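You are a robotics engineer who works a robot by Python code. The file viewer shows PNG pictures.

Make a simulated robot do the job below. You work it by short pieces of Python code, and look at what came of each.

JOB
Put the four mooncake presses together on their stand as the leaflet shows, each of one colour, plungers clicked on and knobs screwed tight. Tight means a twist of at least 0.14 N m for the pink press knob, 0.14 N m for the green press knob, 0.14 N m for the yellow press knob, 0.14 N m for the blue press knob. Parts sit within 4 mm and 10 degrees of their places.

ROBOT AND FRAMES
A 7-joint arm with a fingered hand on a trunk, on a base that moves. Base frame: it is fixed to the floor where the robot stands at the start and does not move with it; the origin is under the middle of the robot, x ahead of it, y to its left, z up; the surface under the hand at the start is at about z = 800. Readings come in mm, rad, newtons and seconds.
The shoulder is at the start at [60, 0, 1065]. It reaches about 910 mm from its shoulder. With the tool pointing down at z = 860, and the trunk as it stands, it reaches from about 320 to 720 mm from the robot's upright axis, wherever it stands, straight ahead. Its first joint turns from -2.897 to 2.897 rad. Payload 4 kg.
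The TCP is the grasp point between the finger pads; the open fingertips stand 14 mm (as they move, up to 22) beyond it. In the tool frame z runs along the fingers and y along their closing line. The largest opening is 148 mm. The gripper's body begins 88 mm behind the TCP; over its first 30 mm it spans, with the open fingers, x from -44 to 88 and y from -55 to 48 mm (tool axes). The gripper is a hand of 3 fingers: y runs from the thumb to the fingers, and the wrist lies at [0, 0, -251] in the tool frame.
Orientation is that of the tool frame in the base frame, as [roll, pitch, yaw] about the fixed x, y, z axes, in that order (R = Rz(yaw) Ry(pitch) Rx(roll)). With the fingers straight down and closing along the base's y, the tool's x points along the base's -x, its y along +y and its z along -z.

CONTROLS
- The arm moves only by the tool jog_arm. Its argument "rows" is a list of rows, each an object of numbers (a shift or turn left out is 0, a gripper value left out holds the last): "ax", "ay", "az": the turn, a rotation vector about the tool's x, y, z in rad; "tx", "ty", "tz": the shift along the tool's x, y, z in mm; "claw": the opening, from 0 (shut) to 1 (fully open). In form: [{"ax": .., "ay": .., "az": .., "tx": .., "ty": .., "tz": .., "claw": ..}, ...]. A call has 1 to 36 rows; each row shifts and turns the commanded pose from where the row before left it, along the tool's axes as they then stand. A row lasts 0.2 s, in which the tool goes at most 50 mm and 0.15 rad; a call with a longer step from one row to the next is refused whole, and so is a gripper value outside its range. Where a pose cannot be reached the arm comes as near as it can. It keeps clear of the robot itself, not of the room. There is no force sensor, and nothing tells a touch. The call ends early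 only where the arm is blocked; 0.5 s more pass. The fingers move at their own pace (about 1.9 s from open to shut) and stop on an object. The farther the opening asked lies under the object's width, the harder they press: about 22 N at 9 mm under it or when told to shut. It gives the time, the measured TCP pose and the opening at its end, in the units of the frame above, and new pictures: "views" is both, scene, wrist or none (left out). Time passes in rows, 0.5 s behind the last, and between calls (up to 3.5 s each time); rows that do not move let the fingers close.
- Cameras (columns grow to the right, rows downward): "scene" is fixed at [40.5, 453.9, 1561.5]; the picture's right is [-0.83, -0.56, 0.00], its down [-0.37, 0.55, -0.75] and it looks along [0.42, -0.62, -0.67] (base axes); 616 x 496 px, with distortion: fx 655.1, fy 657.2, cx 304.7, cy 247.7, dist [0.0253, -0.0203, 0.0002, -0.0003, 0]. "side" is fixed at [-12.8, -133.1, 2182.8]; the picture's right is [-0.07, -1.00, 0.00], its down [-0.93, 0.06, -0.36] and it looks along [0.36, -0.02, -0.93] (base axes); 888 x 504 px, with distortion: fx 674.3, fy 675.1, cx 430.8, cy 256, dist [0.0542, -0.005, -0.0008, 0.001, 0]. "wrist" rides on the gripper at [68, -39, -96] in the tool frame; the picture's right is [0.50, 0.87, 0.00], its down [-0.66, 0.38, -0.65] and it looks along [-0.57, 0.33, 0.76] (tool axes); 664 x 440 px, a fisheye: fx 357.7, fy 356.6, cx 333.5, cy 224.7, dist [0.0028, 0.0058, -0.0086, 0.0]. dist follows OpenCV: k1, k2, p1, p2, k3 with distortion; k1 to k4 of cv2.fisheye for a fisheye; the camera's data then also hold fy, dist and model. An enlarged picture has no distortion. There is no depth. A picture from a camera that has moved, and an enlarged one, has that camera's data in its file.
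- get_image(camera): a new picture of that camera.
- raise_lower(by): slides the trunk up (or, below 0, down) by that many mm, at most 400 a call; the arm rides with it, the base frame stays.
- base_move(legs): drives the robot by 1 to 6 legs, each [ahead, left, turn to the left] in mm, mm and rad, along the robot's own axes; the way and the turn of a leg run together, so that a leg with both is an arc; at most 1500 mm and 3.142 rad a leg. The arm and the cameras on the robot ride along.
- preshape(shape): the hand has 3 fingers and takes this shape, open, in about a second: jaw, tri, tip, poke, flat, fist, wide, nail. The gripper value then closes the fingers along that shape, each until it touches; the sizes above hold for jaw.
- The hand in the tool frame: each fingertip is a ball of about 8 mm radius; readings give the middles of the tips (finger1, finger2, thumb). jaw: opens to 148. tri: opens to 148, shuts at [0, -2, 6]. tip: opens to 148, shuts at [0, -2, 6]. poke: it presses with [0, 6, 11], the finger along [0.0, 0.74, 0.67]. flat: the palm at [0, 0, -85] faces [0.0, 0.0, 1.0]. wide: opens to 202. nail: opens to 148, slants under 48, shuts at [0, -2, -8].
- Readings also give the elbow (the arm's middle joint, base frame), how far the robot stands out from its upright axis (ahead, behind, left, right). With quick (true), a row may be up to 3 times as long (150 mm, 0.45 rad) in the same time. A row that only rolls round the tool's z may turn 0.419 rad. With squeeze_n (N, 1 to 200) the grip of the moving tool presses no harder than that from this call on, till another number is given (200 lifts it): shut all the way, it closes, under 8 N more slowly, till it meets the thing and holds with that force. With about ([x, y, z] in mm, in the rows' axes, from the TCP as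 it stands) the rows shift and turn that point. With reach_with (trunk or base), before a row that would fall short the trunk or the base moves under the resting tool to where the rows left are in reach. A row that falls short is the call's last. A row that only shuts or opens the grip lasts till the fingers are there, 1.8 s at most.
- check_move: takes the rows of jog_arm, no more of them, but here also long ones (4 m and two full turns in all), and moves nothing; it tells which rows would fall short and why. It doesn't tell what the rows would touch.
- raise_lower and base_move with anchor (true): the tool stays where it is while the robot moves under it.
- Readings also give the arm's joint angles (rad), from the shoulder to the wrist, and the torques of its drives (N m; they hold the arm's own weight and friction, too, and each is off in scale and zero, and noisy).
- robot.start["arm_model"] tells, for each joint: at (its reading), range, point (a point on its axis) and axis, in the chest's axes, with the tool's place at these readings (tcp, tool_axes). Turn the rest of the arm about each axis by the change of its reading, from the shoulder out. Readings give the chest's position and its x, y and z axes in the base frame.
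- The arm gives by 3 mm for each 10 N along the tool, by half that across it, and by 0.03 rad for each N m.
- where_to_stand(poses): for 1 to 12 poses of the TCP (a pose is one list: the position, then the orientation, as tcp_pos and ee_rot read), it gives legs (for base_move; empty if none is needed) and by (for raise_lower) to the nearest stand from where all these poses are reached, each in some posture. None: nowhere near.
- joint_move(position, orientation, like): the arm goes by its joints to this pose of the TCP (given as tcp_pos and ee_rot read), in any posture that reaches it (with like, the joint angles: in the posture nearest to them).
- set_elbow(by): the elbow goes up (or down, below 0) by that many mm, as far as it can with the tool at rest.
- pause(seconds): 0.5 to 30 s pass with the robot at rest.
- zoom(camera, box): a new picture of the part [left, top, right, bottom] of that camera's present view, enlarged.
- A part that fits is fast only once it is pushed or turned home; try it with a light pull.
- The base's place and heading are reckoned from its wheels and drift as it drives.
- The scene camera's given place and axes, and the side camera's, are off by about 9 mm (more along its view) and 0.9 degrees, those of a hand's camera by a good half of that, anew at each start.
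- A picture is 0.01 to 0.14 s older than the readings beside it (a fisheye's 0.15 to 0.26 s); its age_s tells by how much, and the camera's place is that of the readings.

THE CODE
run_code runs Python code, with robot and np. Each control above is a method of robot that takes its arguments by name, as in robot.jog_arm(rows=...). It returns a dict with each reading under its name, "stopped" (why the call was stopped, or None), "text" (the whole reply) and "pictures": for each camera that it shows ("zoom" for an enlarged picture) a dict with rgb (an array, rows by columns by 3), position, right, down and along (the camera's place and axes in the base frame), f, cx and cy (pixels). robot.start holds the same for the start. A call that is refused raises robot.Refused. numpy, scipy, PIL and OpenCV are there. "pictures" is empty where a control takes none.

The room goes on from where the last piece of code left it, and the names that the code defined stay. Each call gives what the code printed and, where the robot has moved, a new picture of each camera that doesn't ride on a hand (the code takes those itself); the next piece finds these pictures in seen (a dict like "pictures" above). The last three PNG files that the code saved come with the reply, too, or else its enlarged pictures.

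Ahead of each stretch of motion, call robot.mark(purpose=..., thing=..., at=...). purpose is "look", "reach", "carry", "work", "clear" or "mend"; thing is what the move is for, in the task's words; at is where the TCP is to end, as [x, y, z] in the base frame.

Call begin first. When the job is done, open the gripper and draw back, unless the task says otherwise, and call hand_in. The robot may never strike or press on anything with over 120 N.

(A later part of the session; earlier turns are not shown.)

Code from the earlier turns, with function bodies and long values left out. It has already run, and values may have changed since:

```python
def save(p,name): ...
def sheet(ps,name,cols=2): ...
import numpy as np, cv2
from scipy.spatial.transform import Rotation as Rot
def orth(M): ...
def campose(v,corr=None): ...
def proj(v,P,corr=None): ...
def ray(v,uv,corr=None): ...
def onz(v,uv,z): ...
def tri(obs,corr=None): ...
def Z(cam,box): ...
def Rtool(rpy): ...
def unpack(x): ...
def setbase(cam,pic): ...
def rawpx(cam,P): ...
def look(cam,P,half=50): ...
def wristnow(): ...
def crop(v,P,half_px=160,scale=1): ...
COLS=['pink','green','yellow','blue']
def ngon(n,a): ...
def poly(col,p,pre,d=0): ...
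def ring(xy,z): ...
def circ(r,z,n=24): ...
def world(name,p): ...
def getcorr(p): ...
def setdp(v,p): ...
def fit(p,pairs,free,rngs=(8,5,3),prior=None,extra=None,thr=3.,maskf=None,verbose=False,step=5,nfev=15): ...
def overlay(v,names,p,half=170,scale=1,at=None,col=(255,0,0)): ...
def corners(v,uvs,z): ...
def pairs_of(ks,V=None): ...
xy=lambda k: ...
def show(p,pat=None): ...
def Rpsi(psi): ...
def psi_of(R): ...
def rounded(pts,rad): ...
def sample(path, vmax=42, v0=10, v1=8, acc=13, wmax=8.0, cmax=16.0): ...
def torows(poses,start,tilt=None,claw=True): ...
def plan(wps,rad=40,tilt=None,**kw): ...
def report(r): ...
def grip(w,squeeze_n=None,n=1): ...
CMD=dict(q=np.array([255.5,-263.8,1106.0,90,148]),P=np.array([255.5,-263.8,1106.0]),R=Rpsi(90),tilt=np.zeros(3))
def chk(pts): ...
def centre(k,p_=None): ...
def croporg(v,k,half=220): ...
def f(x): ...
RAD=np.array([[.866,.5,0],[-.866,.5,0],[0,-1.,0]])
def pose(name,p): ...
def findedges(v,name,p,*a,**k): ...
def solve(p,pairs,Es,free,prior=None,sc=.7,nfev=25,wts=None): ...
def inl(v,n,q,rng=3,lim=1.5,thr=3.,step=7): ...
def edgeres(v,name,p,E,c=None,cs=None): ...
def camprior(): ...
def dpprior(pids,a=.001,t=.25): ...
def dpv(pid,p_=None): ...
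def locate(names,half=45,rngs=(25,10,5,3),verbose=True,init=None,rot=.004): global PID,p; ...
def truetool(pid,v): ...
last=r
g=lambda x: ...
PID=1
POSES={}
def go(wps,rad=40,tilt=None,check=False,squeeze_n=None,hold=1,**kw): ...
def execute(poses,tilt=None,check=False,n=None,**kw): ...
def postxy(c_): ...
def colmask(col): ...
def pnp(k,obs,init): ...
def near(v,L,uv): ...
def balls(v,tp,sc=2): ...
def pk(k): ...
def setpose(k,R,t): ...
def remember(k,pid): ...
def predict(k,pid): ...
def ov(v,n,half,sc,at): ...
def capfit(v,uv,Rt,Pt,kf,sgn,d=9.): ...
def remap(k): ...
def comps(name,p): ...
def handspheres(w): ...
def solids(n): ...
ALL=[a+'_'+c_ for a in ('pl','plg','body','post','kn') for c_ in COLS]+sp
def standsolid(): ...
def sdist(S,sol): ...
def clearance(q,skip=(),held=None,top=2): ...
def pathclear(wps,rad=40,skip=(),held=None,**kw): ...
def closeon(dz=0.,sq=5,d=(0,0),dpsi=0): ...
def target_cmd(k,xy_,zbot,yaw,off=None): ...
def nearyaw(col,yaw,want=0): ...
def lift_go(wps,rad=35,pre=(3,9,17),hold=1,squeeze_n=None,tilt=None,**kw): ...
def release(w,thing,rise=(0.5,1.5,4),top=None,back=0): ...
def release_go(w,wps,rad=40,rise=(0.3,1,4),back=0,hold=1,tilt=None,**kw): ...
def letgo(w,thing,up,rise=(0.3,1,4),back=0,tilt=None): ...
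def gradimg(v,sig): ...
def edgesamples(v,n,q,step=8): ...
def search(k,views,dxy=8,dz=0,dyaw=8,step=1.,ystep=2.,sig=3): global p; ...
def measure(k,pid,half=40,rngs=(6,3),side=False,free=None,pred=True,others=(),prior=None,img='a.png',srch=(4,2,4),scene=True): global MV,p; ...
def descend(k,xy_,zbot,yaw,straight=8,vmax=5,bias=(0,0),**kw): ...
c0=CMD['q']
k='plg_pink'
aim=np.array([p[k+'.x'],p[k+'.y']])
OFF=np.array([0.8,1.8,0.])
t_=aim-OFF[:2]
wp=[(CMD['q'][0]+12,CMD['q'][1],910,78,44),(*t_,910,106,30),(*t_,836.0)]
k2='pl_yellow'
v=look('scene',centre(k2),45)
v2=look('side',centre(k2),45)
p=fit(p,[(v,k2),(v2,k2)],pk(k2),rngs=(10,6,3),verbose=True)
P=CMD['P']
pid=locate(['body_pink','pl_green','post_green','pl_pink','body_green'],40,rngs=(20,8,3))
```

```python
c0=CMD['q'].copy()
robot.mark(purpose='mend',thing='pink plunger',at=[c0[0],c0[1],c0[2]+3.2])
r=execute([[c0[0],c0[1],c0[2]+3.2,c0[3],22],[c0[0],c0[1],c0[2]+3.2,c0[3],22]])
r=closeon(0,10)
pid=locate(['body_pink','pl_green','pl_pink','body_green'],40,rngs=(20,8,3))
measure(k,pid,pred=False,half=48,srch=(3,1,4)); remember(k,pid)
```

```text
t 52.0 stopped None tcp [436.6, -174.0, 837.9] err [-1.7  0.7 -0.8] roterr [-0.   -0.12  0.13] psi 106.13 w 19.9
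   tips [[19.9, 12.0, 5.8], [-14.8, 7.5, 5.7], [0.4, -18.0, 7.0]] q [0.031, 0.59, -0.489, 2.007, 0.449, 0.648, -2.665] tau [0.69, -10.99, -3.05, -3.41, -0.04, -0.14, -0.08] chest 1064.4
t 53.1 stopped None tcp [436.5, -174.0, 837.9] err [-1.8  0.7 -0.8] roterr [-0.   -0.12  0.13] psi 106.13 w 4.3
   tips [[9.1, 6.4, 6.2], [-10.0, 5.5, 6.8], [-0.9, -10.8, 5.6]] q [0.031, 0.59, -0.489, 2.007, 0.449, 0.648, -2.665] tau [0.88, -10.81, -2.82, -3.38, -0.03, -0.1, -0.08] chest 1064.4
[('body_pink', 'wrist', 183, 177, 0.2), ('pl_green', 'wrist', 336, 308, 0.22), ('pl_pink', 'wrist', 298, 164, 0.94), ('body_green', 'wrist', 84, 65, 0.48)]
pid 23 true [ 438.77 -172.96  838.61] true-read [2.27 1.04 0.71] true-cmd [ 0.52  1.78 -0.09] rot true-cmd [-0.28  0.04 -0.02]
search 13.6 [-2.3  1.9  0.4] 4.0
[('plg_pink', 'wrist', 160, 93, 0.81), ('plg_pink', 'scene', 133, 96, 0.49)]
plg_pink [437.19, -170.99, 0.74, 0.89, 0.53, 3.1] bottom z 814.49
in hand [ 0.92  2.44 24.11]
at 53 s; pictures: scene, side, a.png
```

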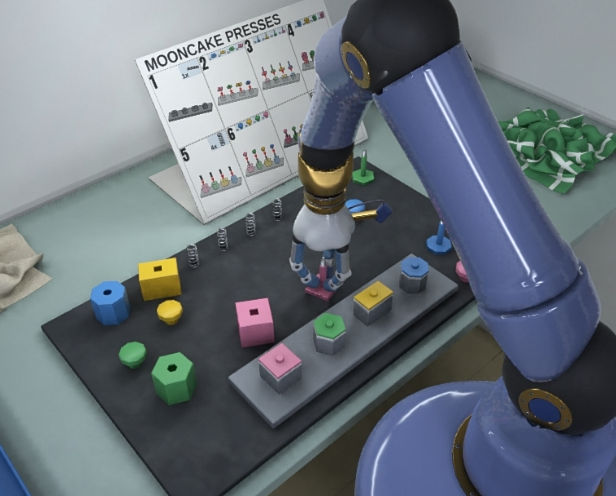

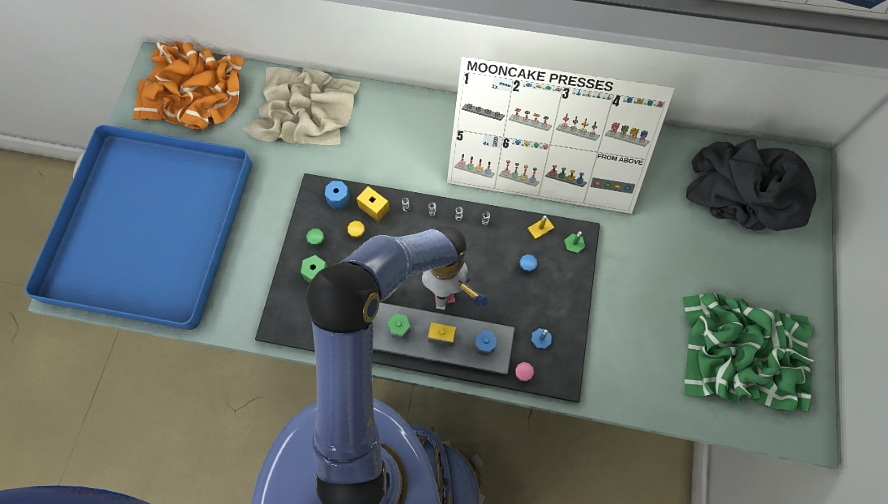

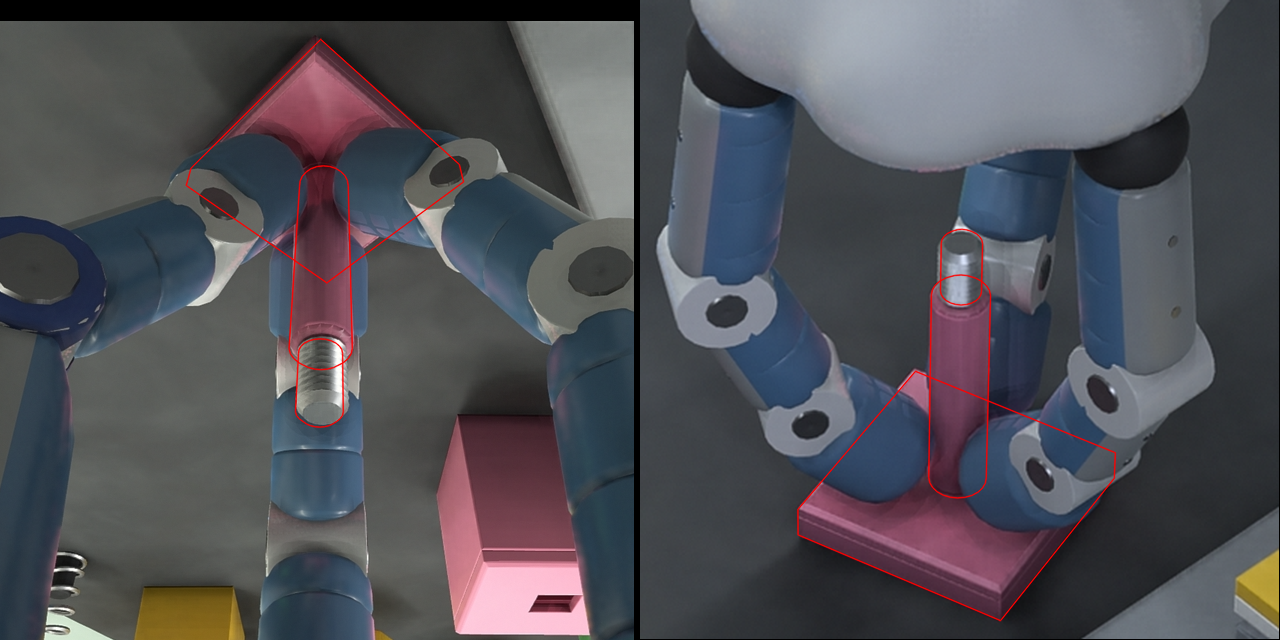

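```python
def hand_now():
    tp=np.array(last['fingertips']); S=[]
    for j in range(3):
        H=handspheres(2*(tp[j]@RAD[j]-8))[:-2]; S.append(H[j::3])
    S=np.concatenate(S+[handspheres(40)[-1:]]); S[-1,3]=42
    return np.c_[S[:,:3]@CMD['R'].T+CMD['P']+OFF,S[:,3]]
def occluded(v,name,X,p_):
    R,c=campose(v,getcorr(p_)); d=c-X; L=np.linalg.norm(d,axis=1); d=d/L[:,None]; bad=np.zeros(len(X),bool)
    if 'hand' in v:
        S=v['hand']; w=S[None,:,:3]-X[:,None]; t=np.clip((w*d[:,None]).sum(-1),0,L[:,None]); dist=np.linalg.norm(w-t[...,None]*d[:,None],axis=-1)
        near=(dist<S[None,:,3]+.8)&(t>1.5)
        if v['cam']=='wrist': near[:,-1]=False
        bad|=near.any(1)
    for n,sols in v.get('solids',{}).items():
        if n==name: continue
        for q,a,b in sols:
            e=np.roll(q,-1,0)-q; N=np.c_[e[:,1],-e[:,0],np.zeros(len(q))]; N/=np.linalg.norm(N,axis=1,keepdims=True)
            if ((q.mean(0)-q[0])@N[0,:2])>0: N=-N
            D=(N[:,:2]*q).sum(1); N=np.r_[N,[[0,0,1],[0,0,-1]]]; D=np.r_[D,b,-a]+.3
            num=D[None]-X@N.T; den=d@N.T
            with np.errstate(divide='ignore',invalid='ignore'): t=num/den
            t0=np.where(den<0,t,-1e9).max(1); t1=np.where(den>0,t,1e9).min(1)
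            bad|=(t1>np.maximum(t0,1.0))&(t0<L)
    return bad
_fe1=findedges
def findedges(v,name,p_,*a,**kw):
    E=_fe1(v,name,p_,*a,**kw)
    if len(E)==0 or ('hand' not in v): return E
    cs=world(name,p_); off=np.cumsum([0]+[len(V) for V,_ in cs]); V=np.concatenate([V for V,_ in cs]); U=proj(v,V,getcorr(p_))
    o=off[E[:,0].astype(int)]; i=o+E[:,1].astype(int); j=o+E[:,2].astype(int); t=U[j]-U[i]; s=np.clip(((E[:,3:]-U[i])*t).sum(1)/((t*t).sum(1)+1e-9),0,1)
    return E[~occluded(v,name,V[i]+(V[j]-V[i])*s[:,None],p_)]
_look0=look
def look(cam,P,half=50):
    v=_look0(cam,P,half)
    if v is not None:
        v['hand']=hand_now(); v['solids']={n:solids(n) for n in ALL if np.linalg.norm(pose(n,p)[1][:2]-np.asarray(P)[:2])<220}
    return v
_comps4=comps
def comps(name,p):
    if name.startswith('plg'):
        col=name.split('_')[1]; q=poly(col,p,'g_'); q2=poly(col,p,'g_',-p['c_plg']); h=p['h_plg']
        return [(np.r_[ring(q,0),ring(q,h-p['c_plg']),ring(q2,h)],'f'),
                (np.r_[circ(p['r_rod'],h),circ(p['r_rod'],p['h_rod']-1),circ(p['r_rod']-1,p['h_rod'])],'s'),
                (np.r_[circ(p['r_stud'],p['h_rod']),circ(p['r_stud'],p['h_stud']-p['c_stud']),circ(p['r_stud']-p['c_stud'],p['h_stud'])],'s')]
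    return _comps4(name,p)
p.update(c_plg=1.,c_stud=1.4,r_stud=3.9)
q=dict(p); q.update(zip(pk('plg_pink'),[439.55,-173.53,0,0,0,-.73]))
prs=[x for i in (3,4,5,6,7,10,11,19,20) for x in POSES[i]['prs'] if x[1] in('plg_pink','plg_blue')]+pairs_of(['plg_'+c_ for c_ in COLS])
fr=['c_plg','c_stud','r_stud','r_rod','h_rod','h_stud','h_plg']
q=fit(q,prs,fr,rngs=(5,3)); print({x:round(q[x],2) for x in fr}); print(q['_info'])
for x in fr: p[x]=q[x]
pid=locate(['body_pink','pl_green','pl_pink','body_green','post_green','post_pink'],40,rngs=(20,8,3))
measure(k,pid,pred=False,half=48,srch=(2,1,4)); remember(k,pid)
```

```text
{'c_plg': np.float64(1.14), 'c_stud': np.float64(1.21), 'r_stud': np.float64(3.9), 'r_rod': np.float64(5.16), 'h_rod': np.float64(52.04), 'h_stud': np.float64(64.22), 'h_plg': np.float64(7.43)}
[('plg_pink', 'wrist', 229, 218, 0.37), ('plg_pink', 'wrist', 240, 233, 0.44), ('plg_pink', 'wrist', 258, 240, 0.45), ('plg_pink', 'wrist', 258, 240, 0.4), ('plg_pink', 'wrist', 241, 227, 0.39), ('plg_pink', 'wrist', 228, 226, 0.28), ('plg_blue', 'wrist', 203, 192, 0.3), ('plg_pink', 'wrist', 237, 231, 0.33), ('plg_blue', 'wrist', 226, 204, 0.25), ('plg_pink', 'wrist', 144, 95, 0.58), ('plg_pink', 'wrist', 203, 123, 0.82), ('plg_pink', 'scene', 170, 166, 0.4), ('plg_pink', 'side', 116, 106, 0.29), ('plg_pink', 'wrist', 227, 223, 0.41), ('plg_green', 'scene', 114, 98, 0.28), ('plg_green', 'side', 95, 71, 0.27), ('plg_yellow', 'scene', 139, 130, 0.38), ('plg_yellow', 'side', 116, 114, 0.27), ('plg_blue', 'scene', 143, 139, 0.28), ('plg_blue', 'wrist', 171, 163, 0.27)]
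[('body_pink', 'wrist', 133, 133, 0.21), ('pl_green', 'wrist', 339, 283, 0.25), ('pl_pink', 'wrist', 298, 186, 0.69), ('body_green', 'wrist', 0, 0, None), ('post_green', 'wrist', 146, 33, 1.65), ('post_pink', 'wrist', 105, 68, 0.79)]
pid 24 true [ 438.84 -172.91  838.65] true-read [2.34 1.09 0.75] true-cmd [ 0.59  1.83 -0.05] rot true-cmd [-0.31  0.02 -0.02]
search 13.1 [ 0.1  0.1 -0.3] 0.0
[('plg_pink', 'wrist', 116, 77, 0.64), ('plg_pink', 'scene', 116, 99, 0.26)]
plg_pink [437.17, -170.9, 0.85, 0.83, 0.63, 3.26] bottom z 814.6
in hand [ 1.01  2.51 24.04]
at 53 s; pictures: a.png
```

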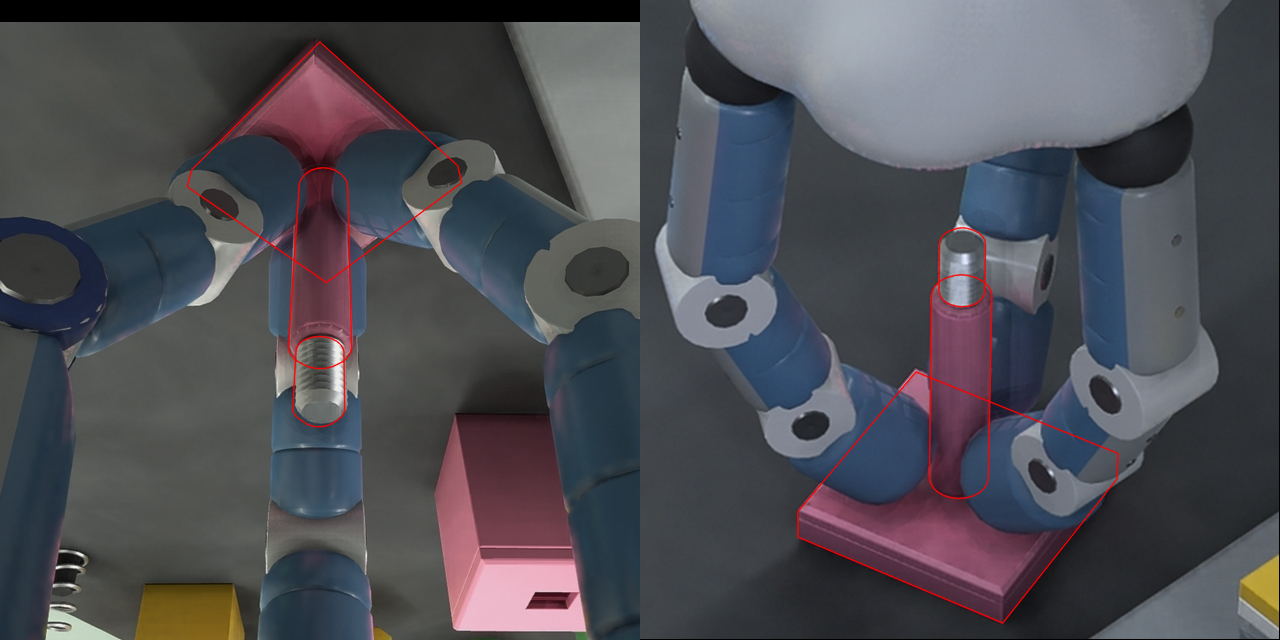

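```python
def pxy(k): return np.array([p[k+'.x'],p[k+'.y']])
def ztop(k): return p['zmat']+p[k+'.dz']+p['h_pl']
OFF=np.array([0.8,1.9,-0.3])
T=target_cmd(k,pxy('pl_pink'),877,-14.6); print(T)
c0=CMD['q']; wp=[(c0[0],c0[1],918),(T[0],T[1],918,T[3]),tuple(T)]
HP=np.array([[x,y,20,4.] for x in (-20,0,20) for y in (-20,0,20)])
print(pathclear(wp,22,skip=[k],held=HP))
robot.mark(purpose='carry',thing='pink plunger',at=[T[0],T[1],T[2]-11])
r=lift_go(wp,22,v1=5)
pid=locate(['post_pink','pl_pink','body_green','body_pink','pl_green','kn_green'],40,rngs=(20,8,3))
measure(k,pid,half=48,srch=(4,3,6)); remember(k,pid); print(pxy('pl_pink'))
```

```text
[386.29122692  10.16714325 901.33839163  88.12438369]
[(6.6, 'pl_pink', [387.0, 12.0, 901.0]), (15.8, 'post_pink', [387.0, 12.0, 901.0]), (16.1, 'stand', [439.0, -173.0, 838.0]), (24.9, 'pl_yellow', [439.0, -173.0, 838.0])]
t 56.0 stopped None tcp [385.6, 9.4, 900.3] err [-0.7 -0.8 -1. ] roterr [-0.02  0.12  0.18] psi 88.3 w 3.2
   tips [[10.4, 5.8, 4.6], [-10.0, 5.5, 6.8], [0.0, -9.1, 6.1]] q [-0.576, 0.237, -0.593, 2.297, 0.216, 0.661, -1.717] tau [0.84, -7.62, -1.23, -3.39, 0.01, -0.1, -0.14] chest 1064.1
[('post_pink', 'wrist', 217, 155, 0.46), ('pl_pink', 'wrist', 264, 226, 0.29), ('body_green', 'wrist', 154, 151, 0.3), ('body_pink', 'wrist', 149, 80, 0.77), ('pl_green', 'wrist', 424, 316, 0.54), ('kn_green', 'wrist', 27, 24, 0.37)]
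pid 25 true [386.83  10.45 900.13] true-read [ 1.23  1.05 -0.17] true-cmd [ 0.54  0.29 -1.21] rot true-cmd [-0.09  0.17  0.1 ]
search 10.5 [0.2 0.2 0.5] 4.0
[('plg_pink', 'wrist', 135, 111, 0.49), ('plg_pink', 'scene', 107, 92, 0.14)]
plg_pink [384.76, 13.14, 62.01, 0.76, 3.13, -13.35] bottom z 875.76
in hand [ 2.09  2.66 24.37]
[386.16794155  14.60827549]
at 56 s; pictures: scene, side, a.png
```

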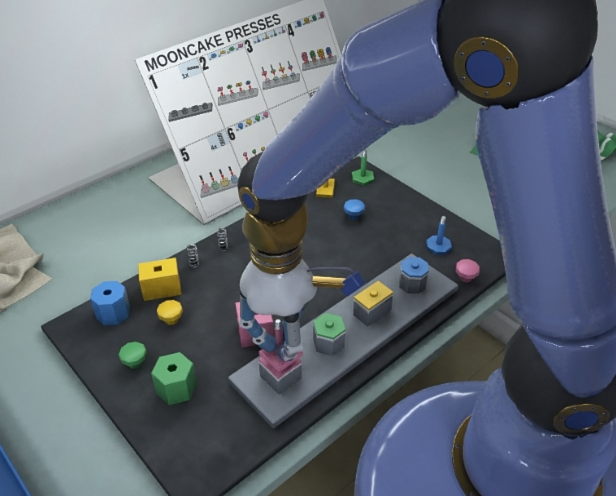

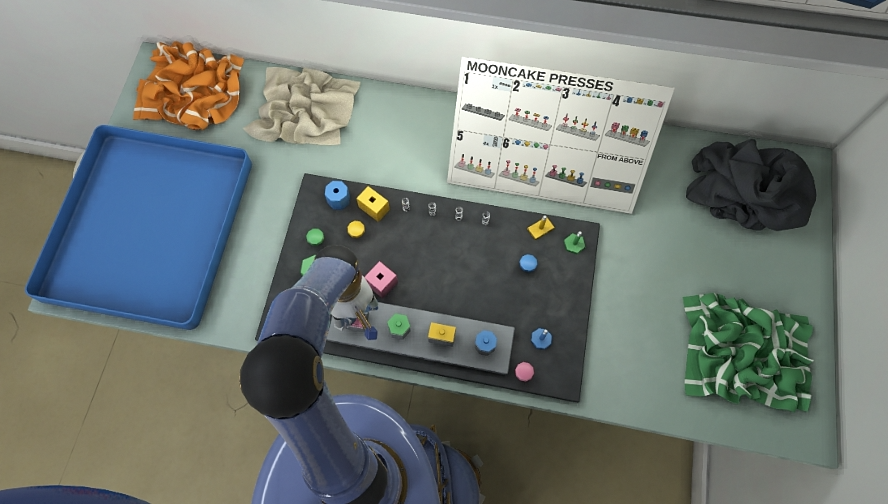

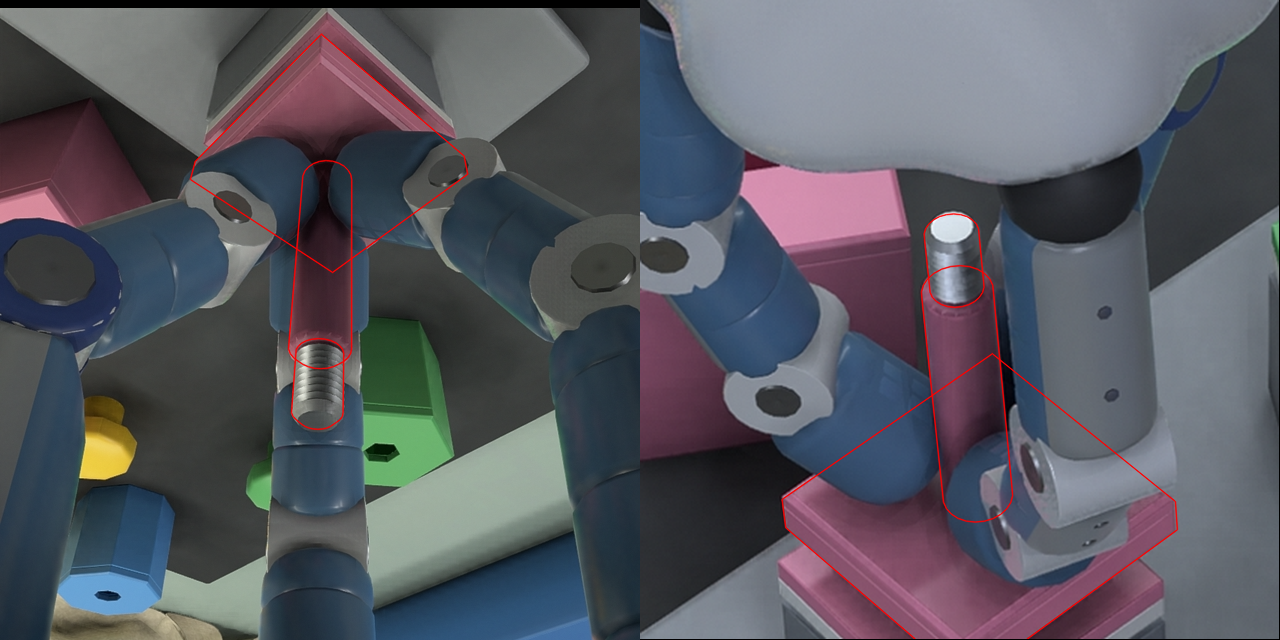

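```python
r=descend(k,pxy('pl_pink'),870.8,-14.6,straight=1.5,bias=(-.3,-.3))
pid=locate(['post_pink','pl_pink','body_green','body_pink','pl_green'],40,rngs=(14,6,3))
measure(k,pid,half=48,srch=(2,1,2)); remember(k,pid); print(pxy('pl_pink'))
```

```text
shift [1.05 1.12] -4.96 -1.25
t 56.9 stopped None tcp [385.1, 11.5, 895.8] err [-2.2  0.2 -0.6] roterr [-0.02  0.    0.22] psi 87.1 w 3.2
   tips [[10.4, 5.8, 4.6], [-10.0, 5.5, 6.8], [0.0, -9.1, 6.1]] q [-0.576, 0.251, -0.59, 2.299, 0.23, 0.649, -1.703] tau [0.65, -7.81, -1.53, -3.45, -0.1, -0.11, -0.07] chest 1064.1
[('post_pink', 'wrist', 216, 154, 0.48), ('pl_pink', 'wrist', 239, 228, 0.26), ('body_green', 'wrist', 169, 164, 0.31), ('body_pink', 'wrist', 132, 75, 0.87), ('pl_green', 'wrist', 407, 385, 0.2)]
pid 26 true [387.11  12.36 895.67] true-read [ 2.01  0.86 -0.13] true-cmd [-0.23  1.07 -0.71] rot true-cmd [-0.07  0.22  0.16]
search 12.3 [0.1 0.1 0.4] 0.0
[('plg_pink', 'wrist', 139, 100, 0.41), ('plg_pink', 'scene', 104, 91, 0.17)]
plg_pink [385.06, 15.07, 57.54, 0.87, 3.03, -14.53] bottom z 871.29
in hand [ 2.09  2.63 24.39]
[386.16794155  14.60827549]
at 57 s; pictures: scene, side, a.png
```

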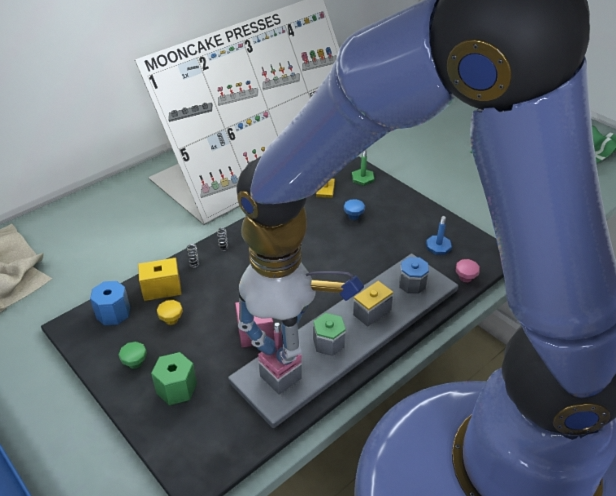

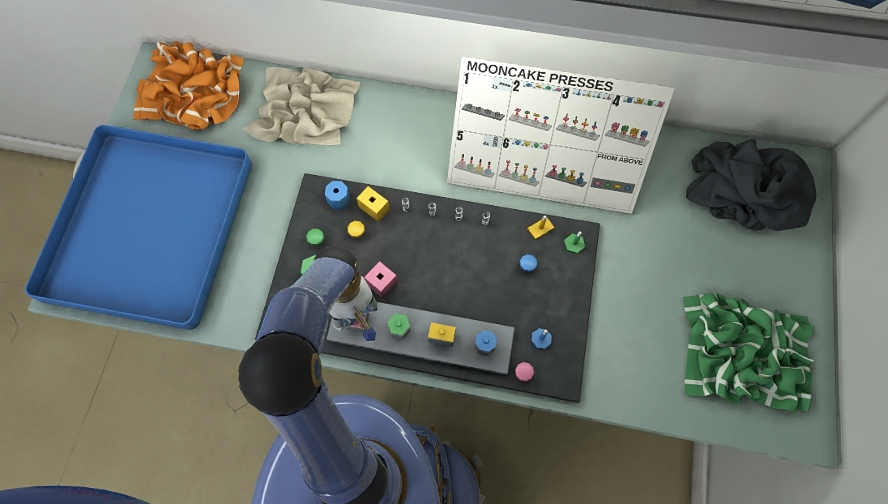

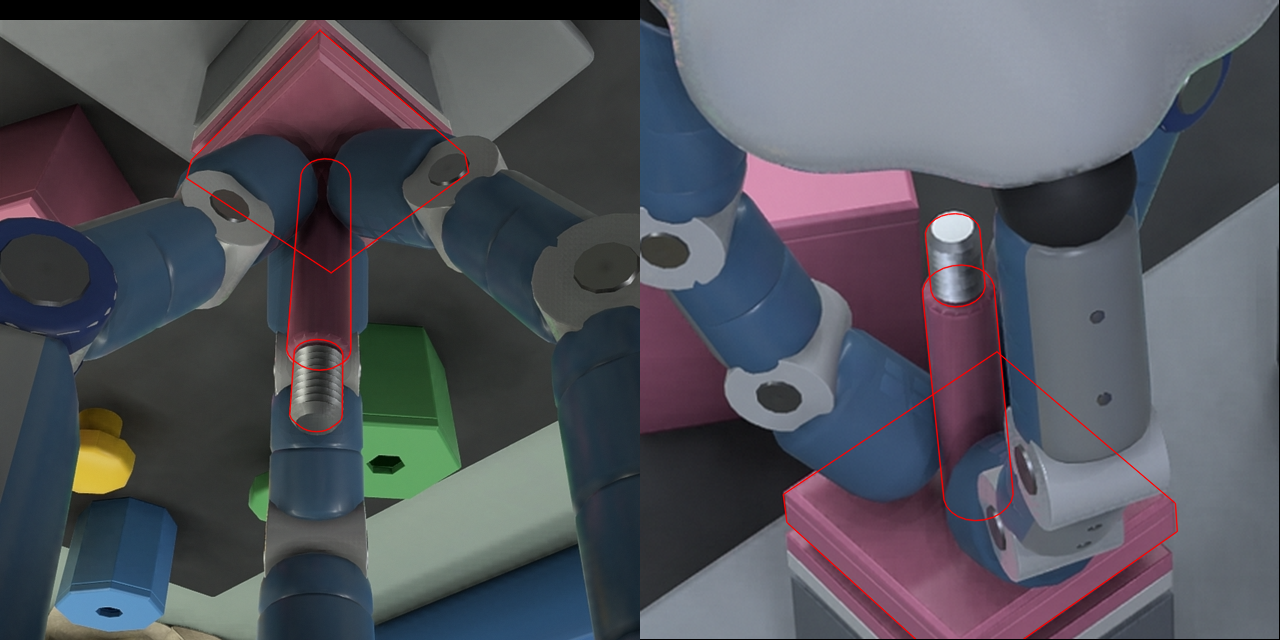

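```python
c0=CMD['q'].copy()
robot.mark(purpose='work',thing='pink plunger',at=[c0[0]+.9,c0[1]-.4,c0[2]-8.5])
r=go([(c0[0]+.9,c0[1]-.4,c0[2]-.8),(c0[0]+.9,c0[1]-.4,c0[2]-8.5)],rad=.5,vmax=2.5,v0=1.3,v1=1.5,acc=1)
pid=locate(['post_pink','body_green','body_pink','pl_green'],40,rngs=(14,6,3))
measure(k,pid,half=48,srch=(2,3,2)); remember(k,pid); print(pxy('pl_pink'),ztop('pl_pink'))
```

```text
t 58.5 stopped None tcp [388.8, 10.8, 888.8] err [ 0.6 -0.1  0.9] roterr [-0.03 -0.06  0.22] psi 87.1 w 3.6
   tips [[10.4, 5.8, 4.6], [-9.4, 5.4, 6.8], [0.0, -9.1, 6.1]] q [-0.56, 0.272, -0.576, 2.297, 0.25, 0.63, -1.723] tau [0.34, -6.33, -0.55, -2.89, 0.23, -0.4, -0.08] chest 1064.2
[('post_pink', 'wrist', 211, 163, 0.64), ('body_green', 'wrist', 174, 173, 0.18), ('body_pink', 'wrist', 134, 78, 0.61), ('pl_green', 'wrist', 405, 375, 0.1)]
pid 27 true [388.5   12.2  889.55] true-read [-0.3   1.4   0.75] true-cmd [0.25 1.31 1.67] rot true-cmd [-0.1   0.09  0.18]
search 11.9 [-2.   1.5  1.2] 0.0
[('plg_pink', 'wrist', 101, 63, 0.52), ('plg_pink', 'scene', 99, 70, 0.5)]
plg_pink [384.36, 17.37, 53.07, 2.62, 2.79, -13.78] bottom z 866.82
in hand [ 4.37  4.99 22.73]
[386.16794155  14.60827549] 866.0572209439608
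at 59 s; pictures: scene, side, a.png
```

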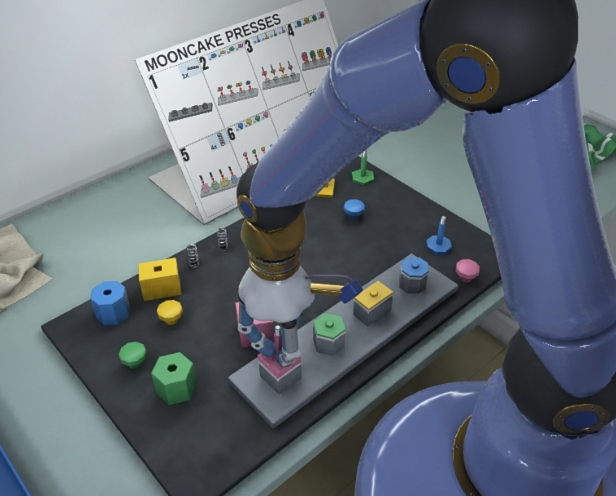

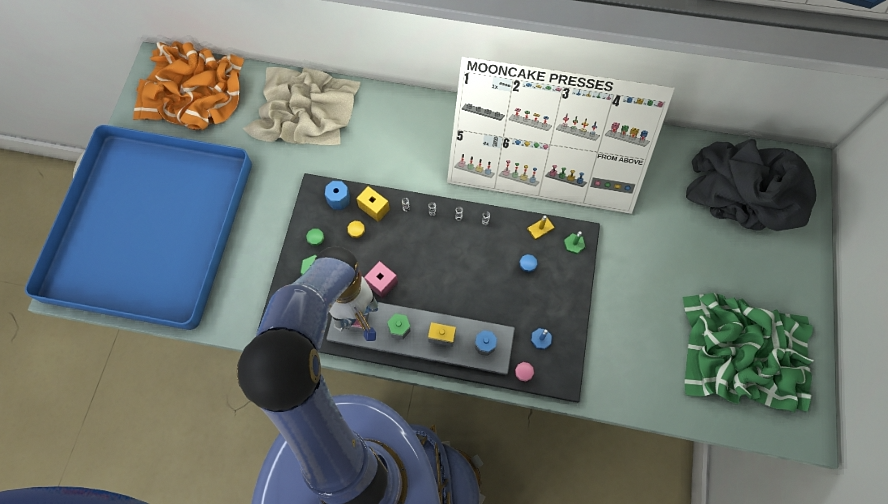

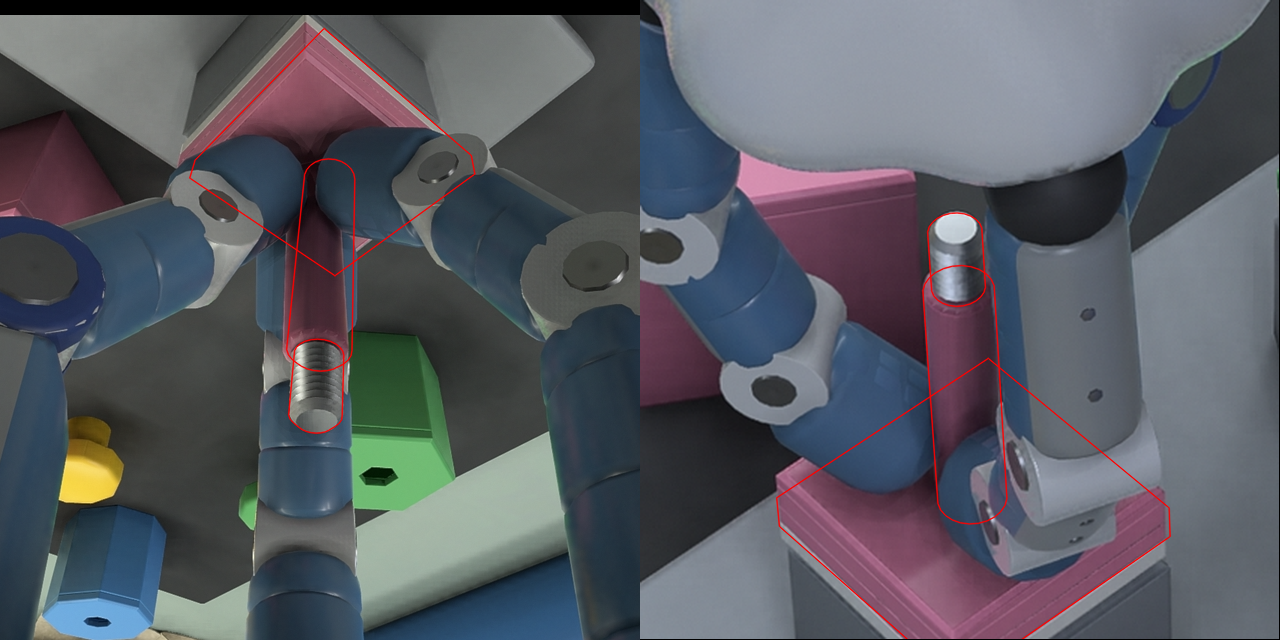

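```python
_comps5=comps
def comps(name,p):
    c=_comps5(name,p)
    if name.startswith('plg'):
        col=name.split('_')[1]; c=c+[(ring(poly(col,p,'g_',-p['c_plg']),p['h_plg']),'f')]
    return c
p.update(zip(pk(k),[386.2,14.6,52.3,0,0,-14.6]))
p=fit(p,[(v,k) for v in MV],pk(k),rngs=(8,4,3),verbose=True); print([round(float(p[x]),2) for x in pk(k)],p['zmat']+p[k+'.dz'])
va=look('wrist',[386-14,14.6-24,866],16); vb=look('scene',[386-10,14.6+15,866],30)
sheet([overlay(MV[0],[k],p,320),overlay(MV[1],[k],p,213,1.5),va,vb],'a.png')
```

```text
[('plg_pink', 'wrist', 139, 131, 0.22), ('plg_pink', 'scene', 83, 56, 0.3)]
[386.92, 14.15, 49.66, -0.36, 0.42, -14.38] 863.4131139002757
at 59 s; pictures: a.png
```

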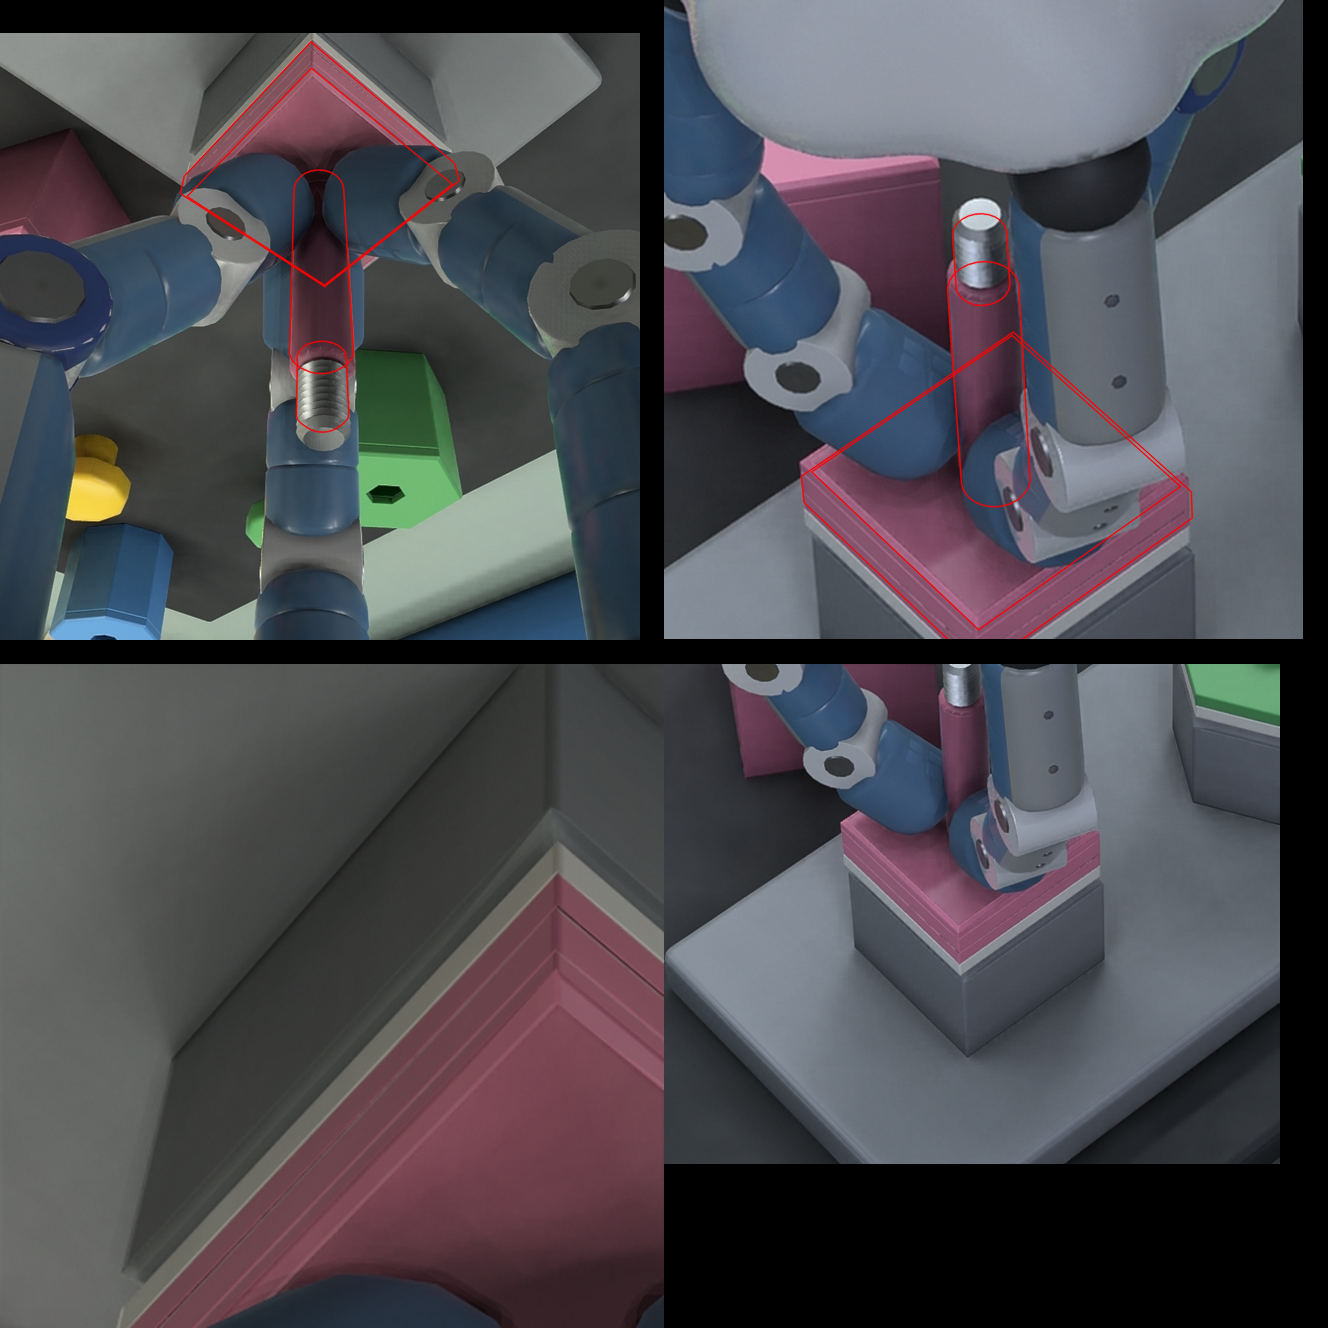

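```python
_comps6=comps
def comps(name,p):
    c=_comps6(name,p)
    if name.startswith('plg') and p.get(name+'.seated'):
        col=name.split('_')[1]; q=poly(col,p,'g_'); q2=poly(col,p,'g_',-p['c_plg']); h=p['h_plg']
        c=[(np.r_[ring(q,h-p['c_plg']),ring(q2,h)],'f'),c[1],c[2]]
    return c
p[k+'.seated']=1; p.update(zip(pk(k),[386.2,14.6,52.3,0,0,-14.6]))
p=fit(p,[(v,k) for v in MV],pk(k),rngs=(5,3),verbose=True); print([round(float(p[x]),2) for x in pk(k)],p['zmat']+p[k+'.dz'])
c0=CMD['q'].copy()
r=go([(c0[0],c0[1],c0[2]-4.5)],vmax=2,v0=1.5,v1=1.5,acc=1)
pid=locate(['post_pink','body_green','body_pink','pl_green'],40,rngs=(20,8,3))
measure(k,pid,half=48,srch=None,pred=False,rngs=(5,3)); remember(k,pid); print(pxy('pl_pink'),ztop('pl_pink'))
```

```text
[('plg_pink', 'wrist', 128, 84, 0.46), ('plg_pink', 'scene', 74, 56, 0.39)]
[385.79, 14.2, 52.93, -0.37, 1.5, -14.75] 866.6778171064334
t 59.4 stopped None tcp [389.7, 11.8, 888.7] err [1.5 0.9 5.3] roterr [ 0.09 -0.06  0.28] psi 87.16 w 4.9
   tips [[10.4, 5.8, 4.6], [-9.4, 5.4, 6.8], [-0.4, -8.2, 6.7]] q [-0.559, 0.274, -0.572, 2.299, 0.253, 0.625, -1.724] tau [-0.08, -4.61, 0.28, -1.08, 0.29, -0.19, -0.06] chest 1064.8
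[('post_pink', 'wrist', 204, 141, 0.73), ('body_green', 'wrist', 173, 172, 0.2), ('body_pink', 'wrist', 139, 79, 0.55), ('pl_green', 'wrist', 389, 366, 0.14)]
pid 28 true [388.54  12.25 888.41] true-read [-1.16  0.45 -0.29] true-cmd [0.3  1.36 5.03] rot true-cmd [-0.08 -0.06  0.18]
[('plg_pink', 'wrist', 124, 89, 0.47), ('plg_pink', 'scene', 72, 63, 0.38)]
plg_pink [387.33, 14.09, 53.04, -0.46, -0.08, -14.22] bottom z 866.79
in hand [ 1.32  1.8  21.62]
[386.16794155  14.60827549] 866.0572209439608
at 59 s; pictures: scene, side, a.png
```

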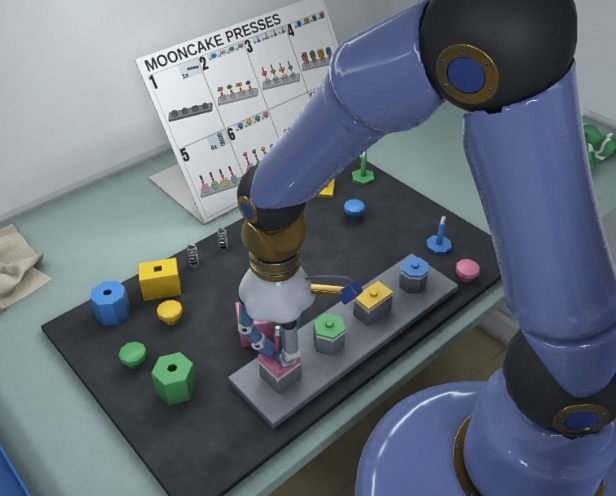

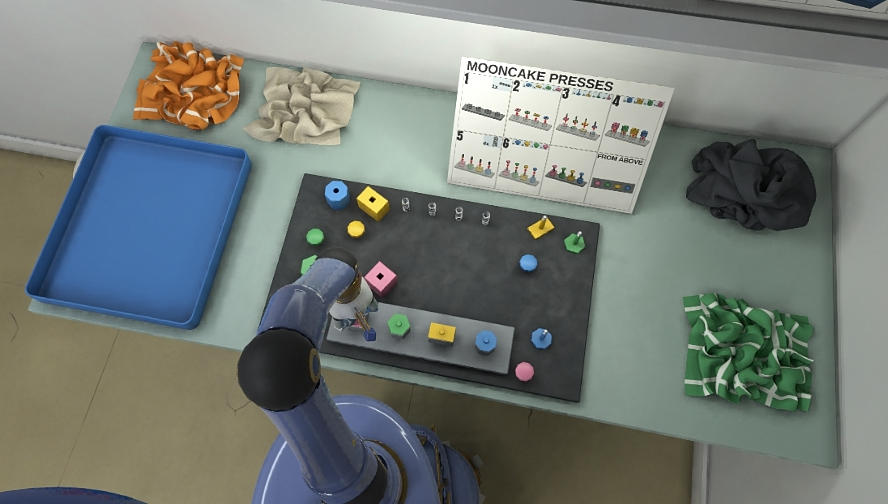

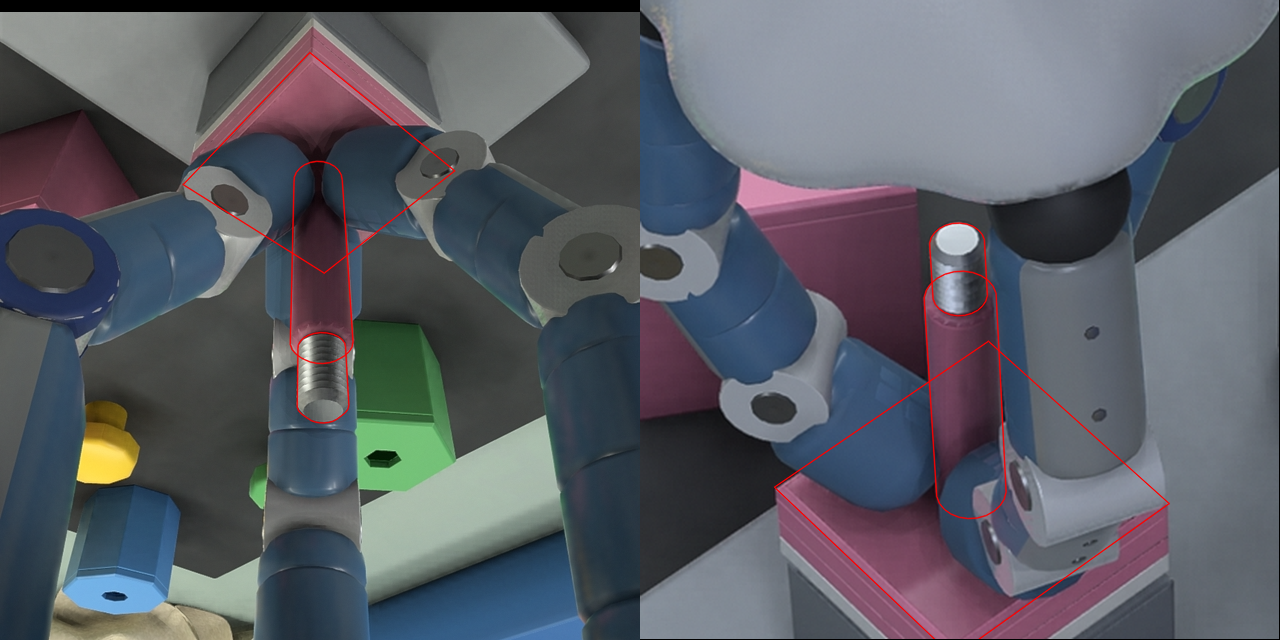

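```python
seam0=look('scene',[386-10,14.6+15,862],30); seamw0=look('wrist',[386-14,14.6-24,864],16)
c0=CMD['q'].copy()
r=go([(c0[0],c0[1],c0[2]+9.5)],vmax=4,v0=3,v1=2,acc=2)
wristnow()
seam1=look('scene',[386-10,14.6+15,862],30); seamw1=look('wrist',[386-14,14.6-24,864],16)
up2=lambda v:cv2.resize(v['rgb'][110:400,150:470],None,fx=2,fy=2,interpolation=cv2.INTER_CUBIC)
sheet([up2(seam0),up2(seam1),seamw0,seamw1],'a.png')
```

```text
t 60.7 stopped None tcp [386.9, 12.9, 890.6] err [-1.3  2.  -2.3] roterr [-0.09  0.12  0.22] psi 87.1 w 3.0
   tips [[11.6, 6.0, 5.6], [-9.0, 5.8, 6.7], [-0.4, -8.2, 6.7]] q [-0.567, 0.262, -0.578, 2.297, 0.239, 0.639, -1.709] tau [0.93, -7.14, -0.97, -3.48, 0.12, -0.13, -0.12] chest 1064.3
at 61 s; pictures: scene, side, a.png
```

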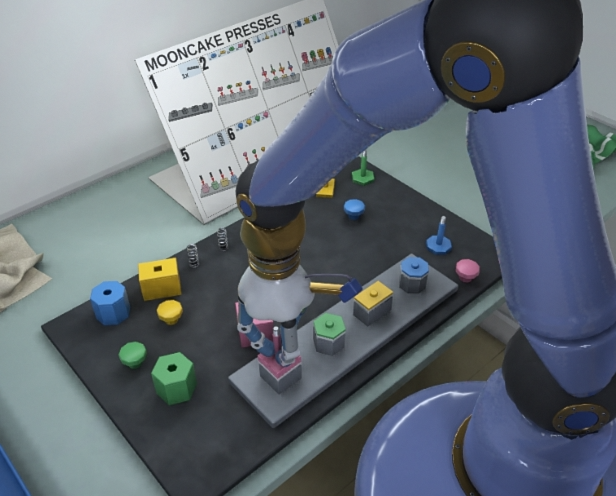

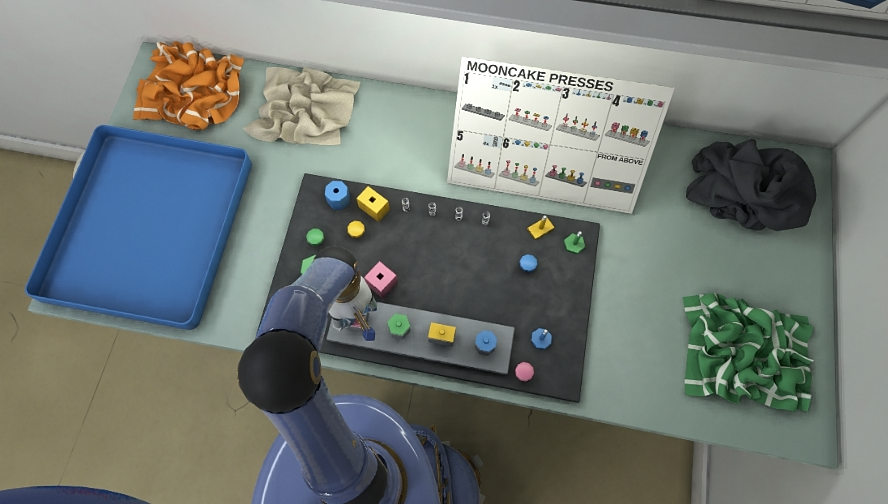

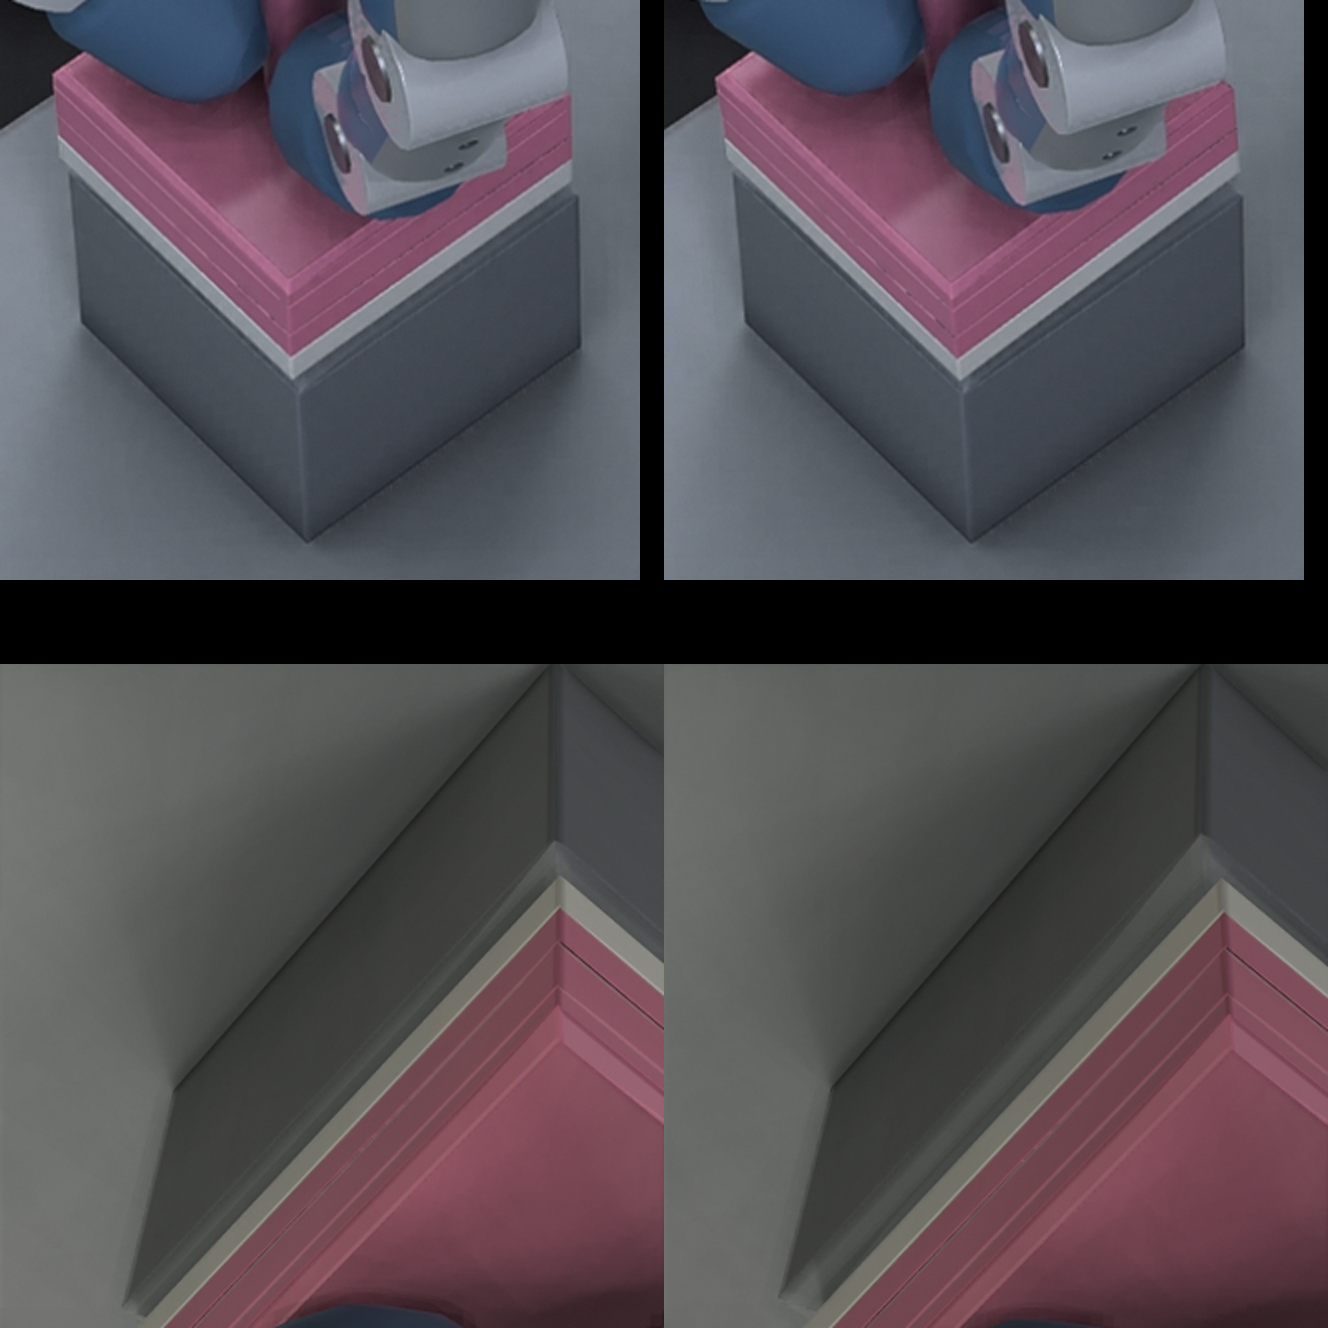

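```python
c0=CMD['q'].copy()
r=go([(c0[0],c0[1],c0[2]+2.5)],vmax=2,v0=1.5,v1=1.5,acc=1)
wristnow()
seam1=look('scene',[386-10,14.6+15,862],30); seamw1=look('wrist',[386-14,14.6-24,864],16)
sheet([up2(seam0),up2(seam1),seamw0,seamw1],'a.png')
```

```text
t 61.5 stopped None tcp [388.0, 12.7, 894.9] err [-0.2  1.8 -0.5] roterr [-0.09  0.12  0.22] psi 87.1 w 3.0
   tips [[11.6, 6.0, 5.6], [-9.0, 5.8, 6.7], [-0.4, -8.2, 6.7]] q [-0.567, 0.257, -0.579, 2.293, 0.232, 0.646, -1.705] tau [0.47, -7.8, -1.48, -3.43, -0.08, -0.1, -0.07] chest 1064.3
at 62 s; pictures: scene, side, a.png
```

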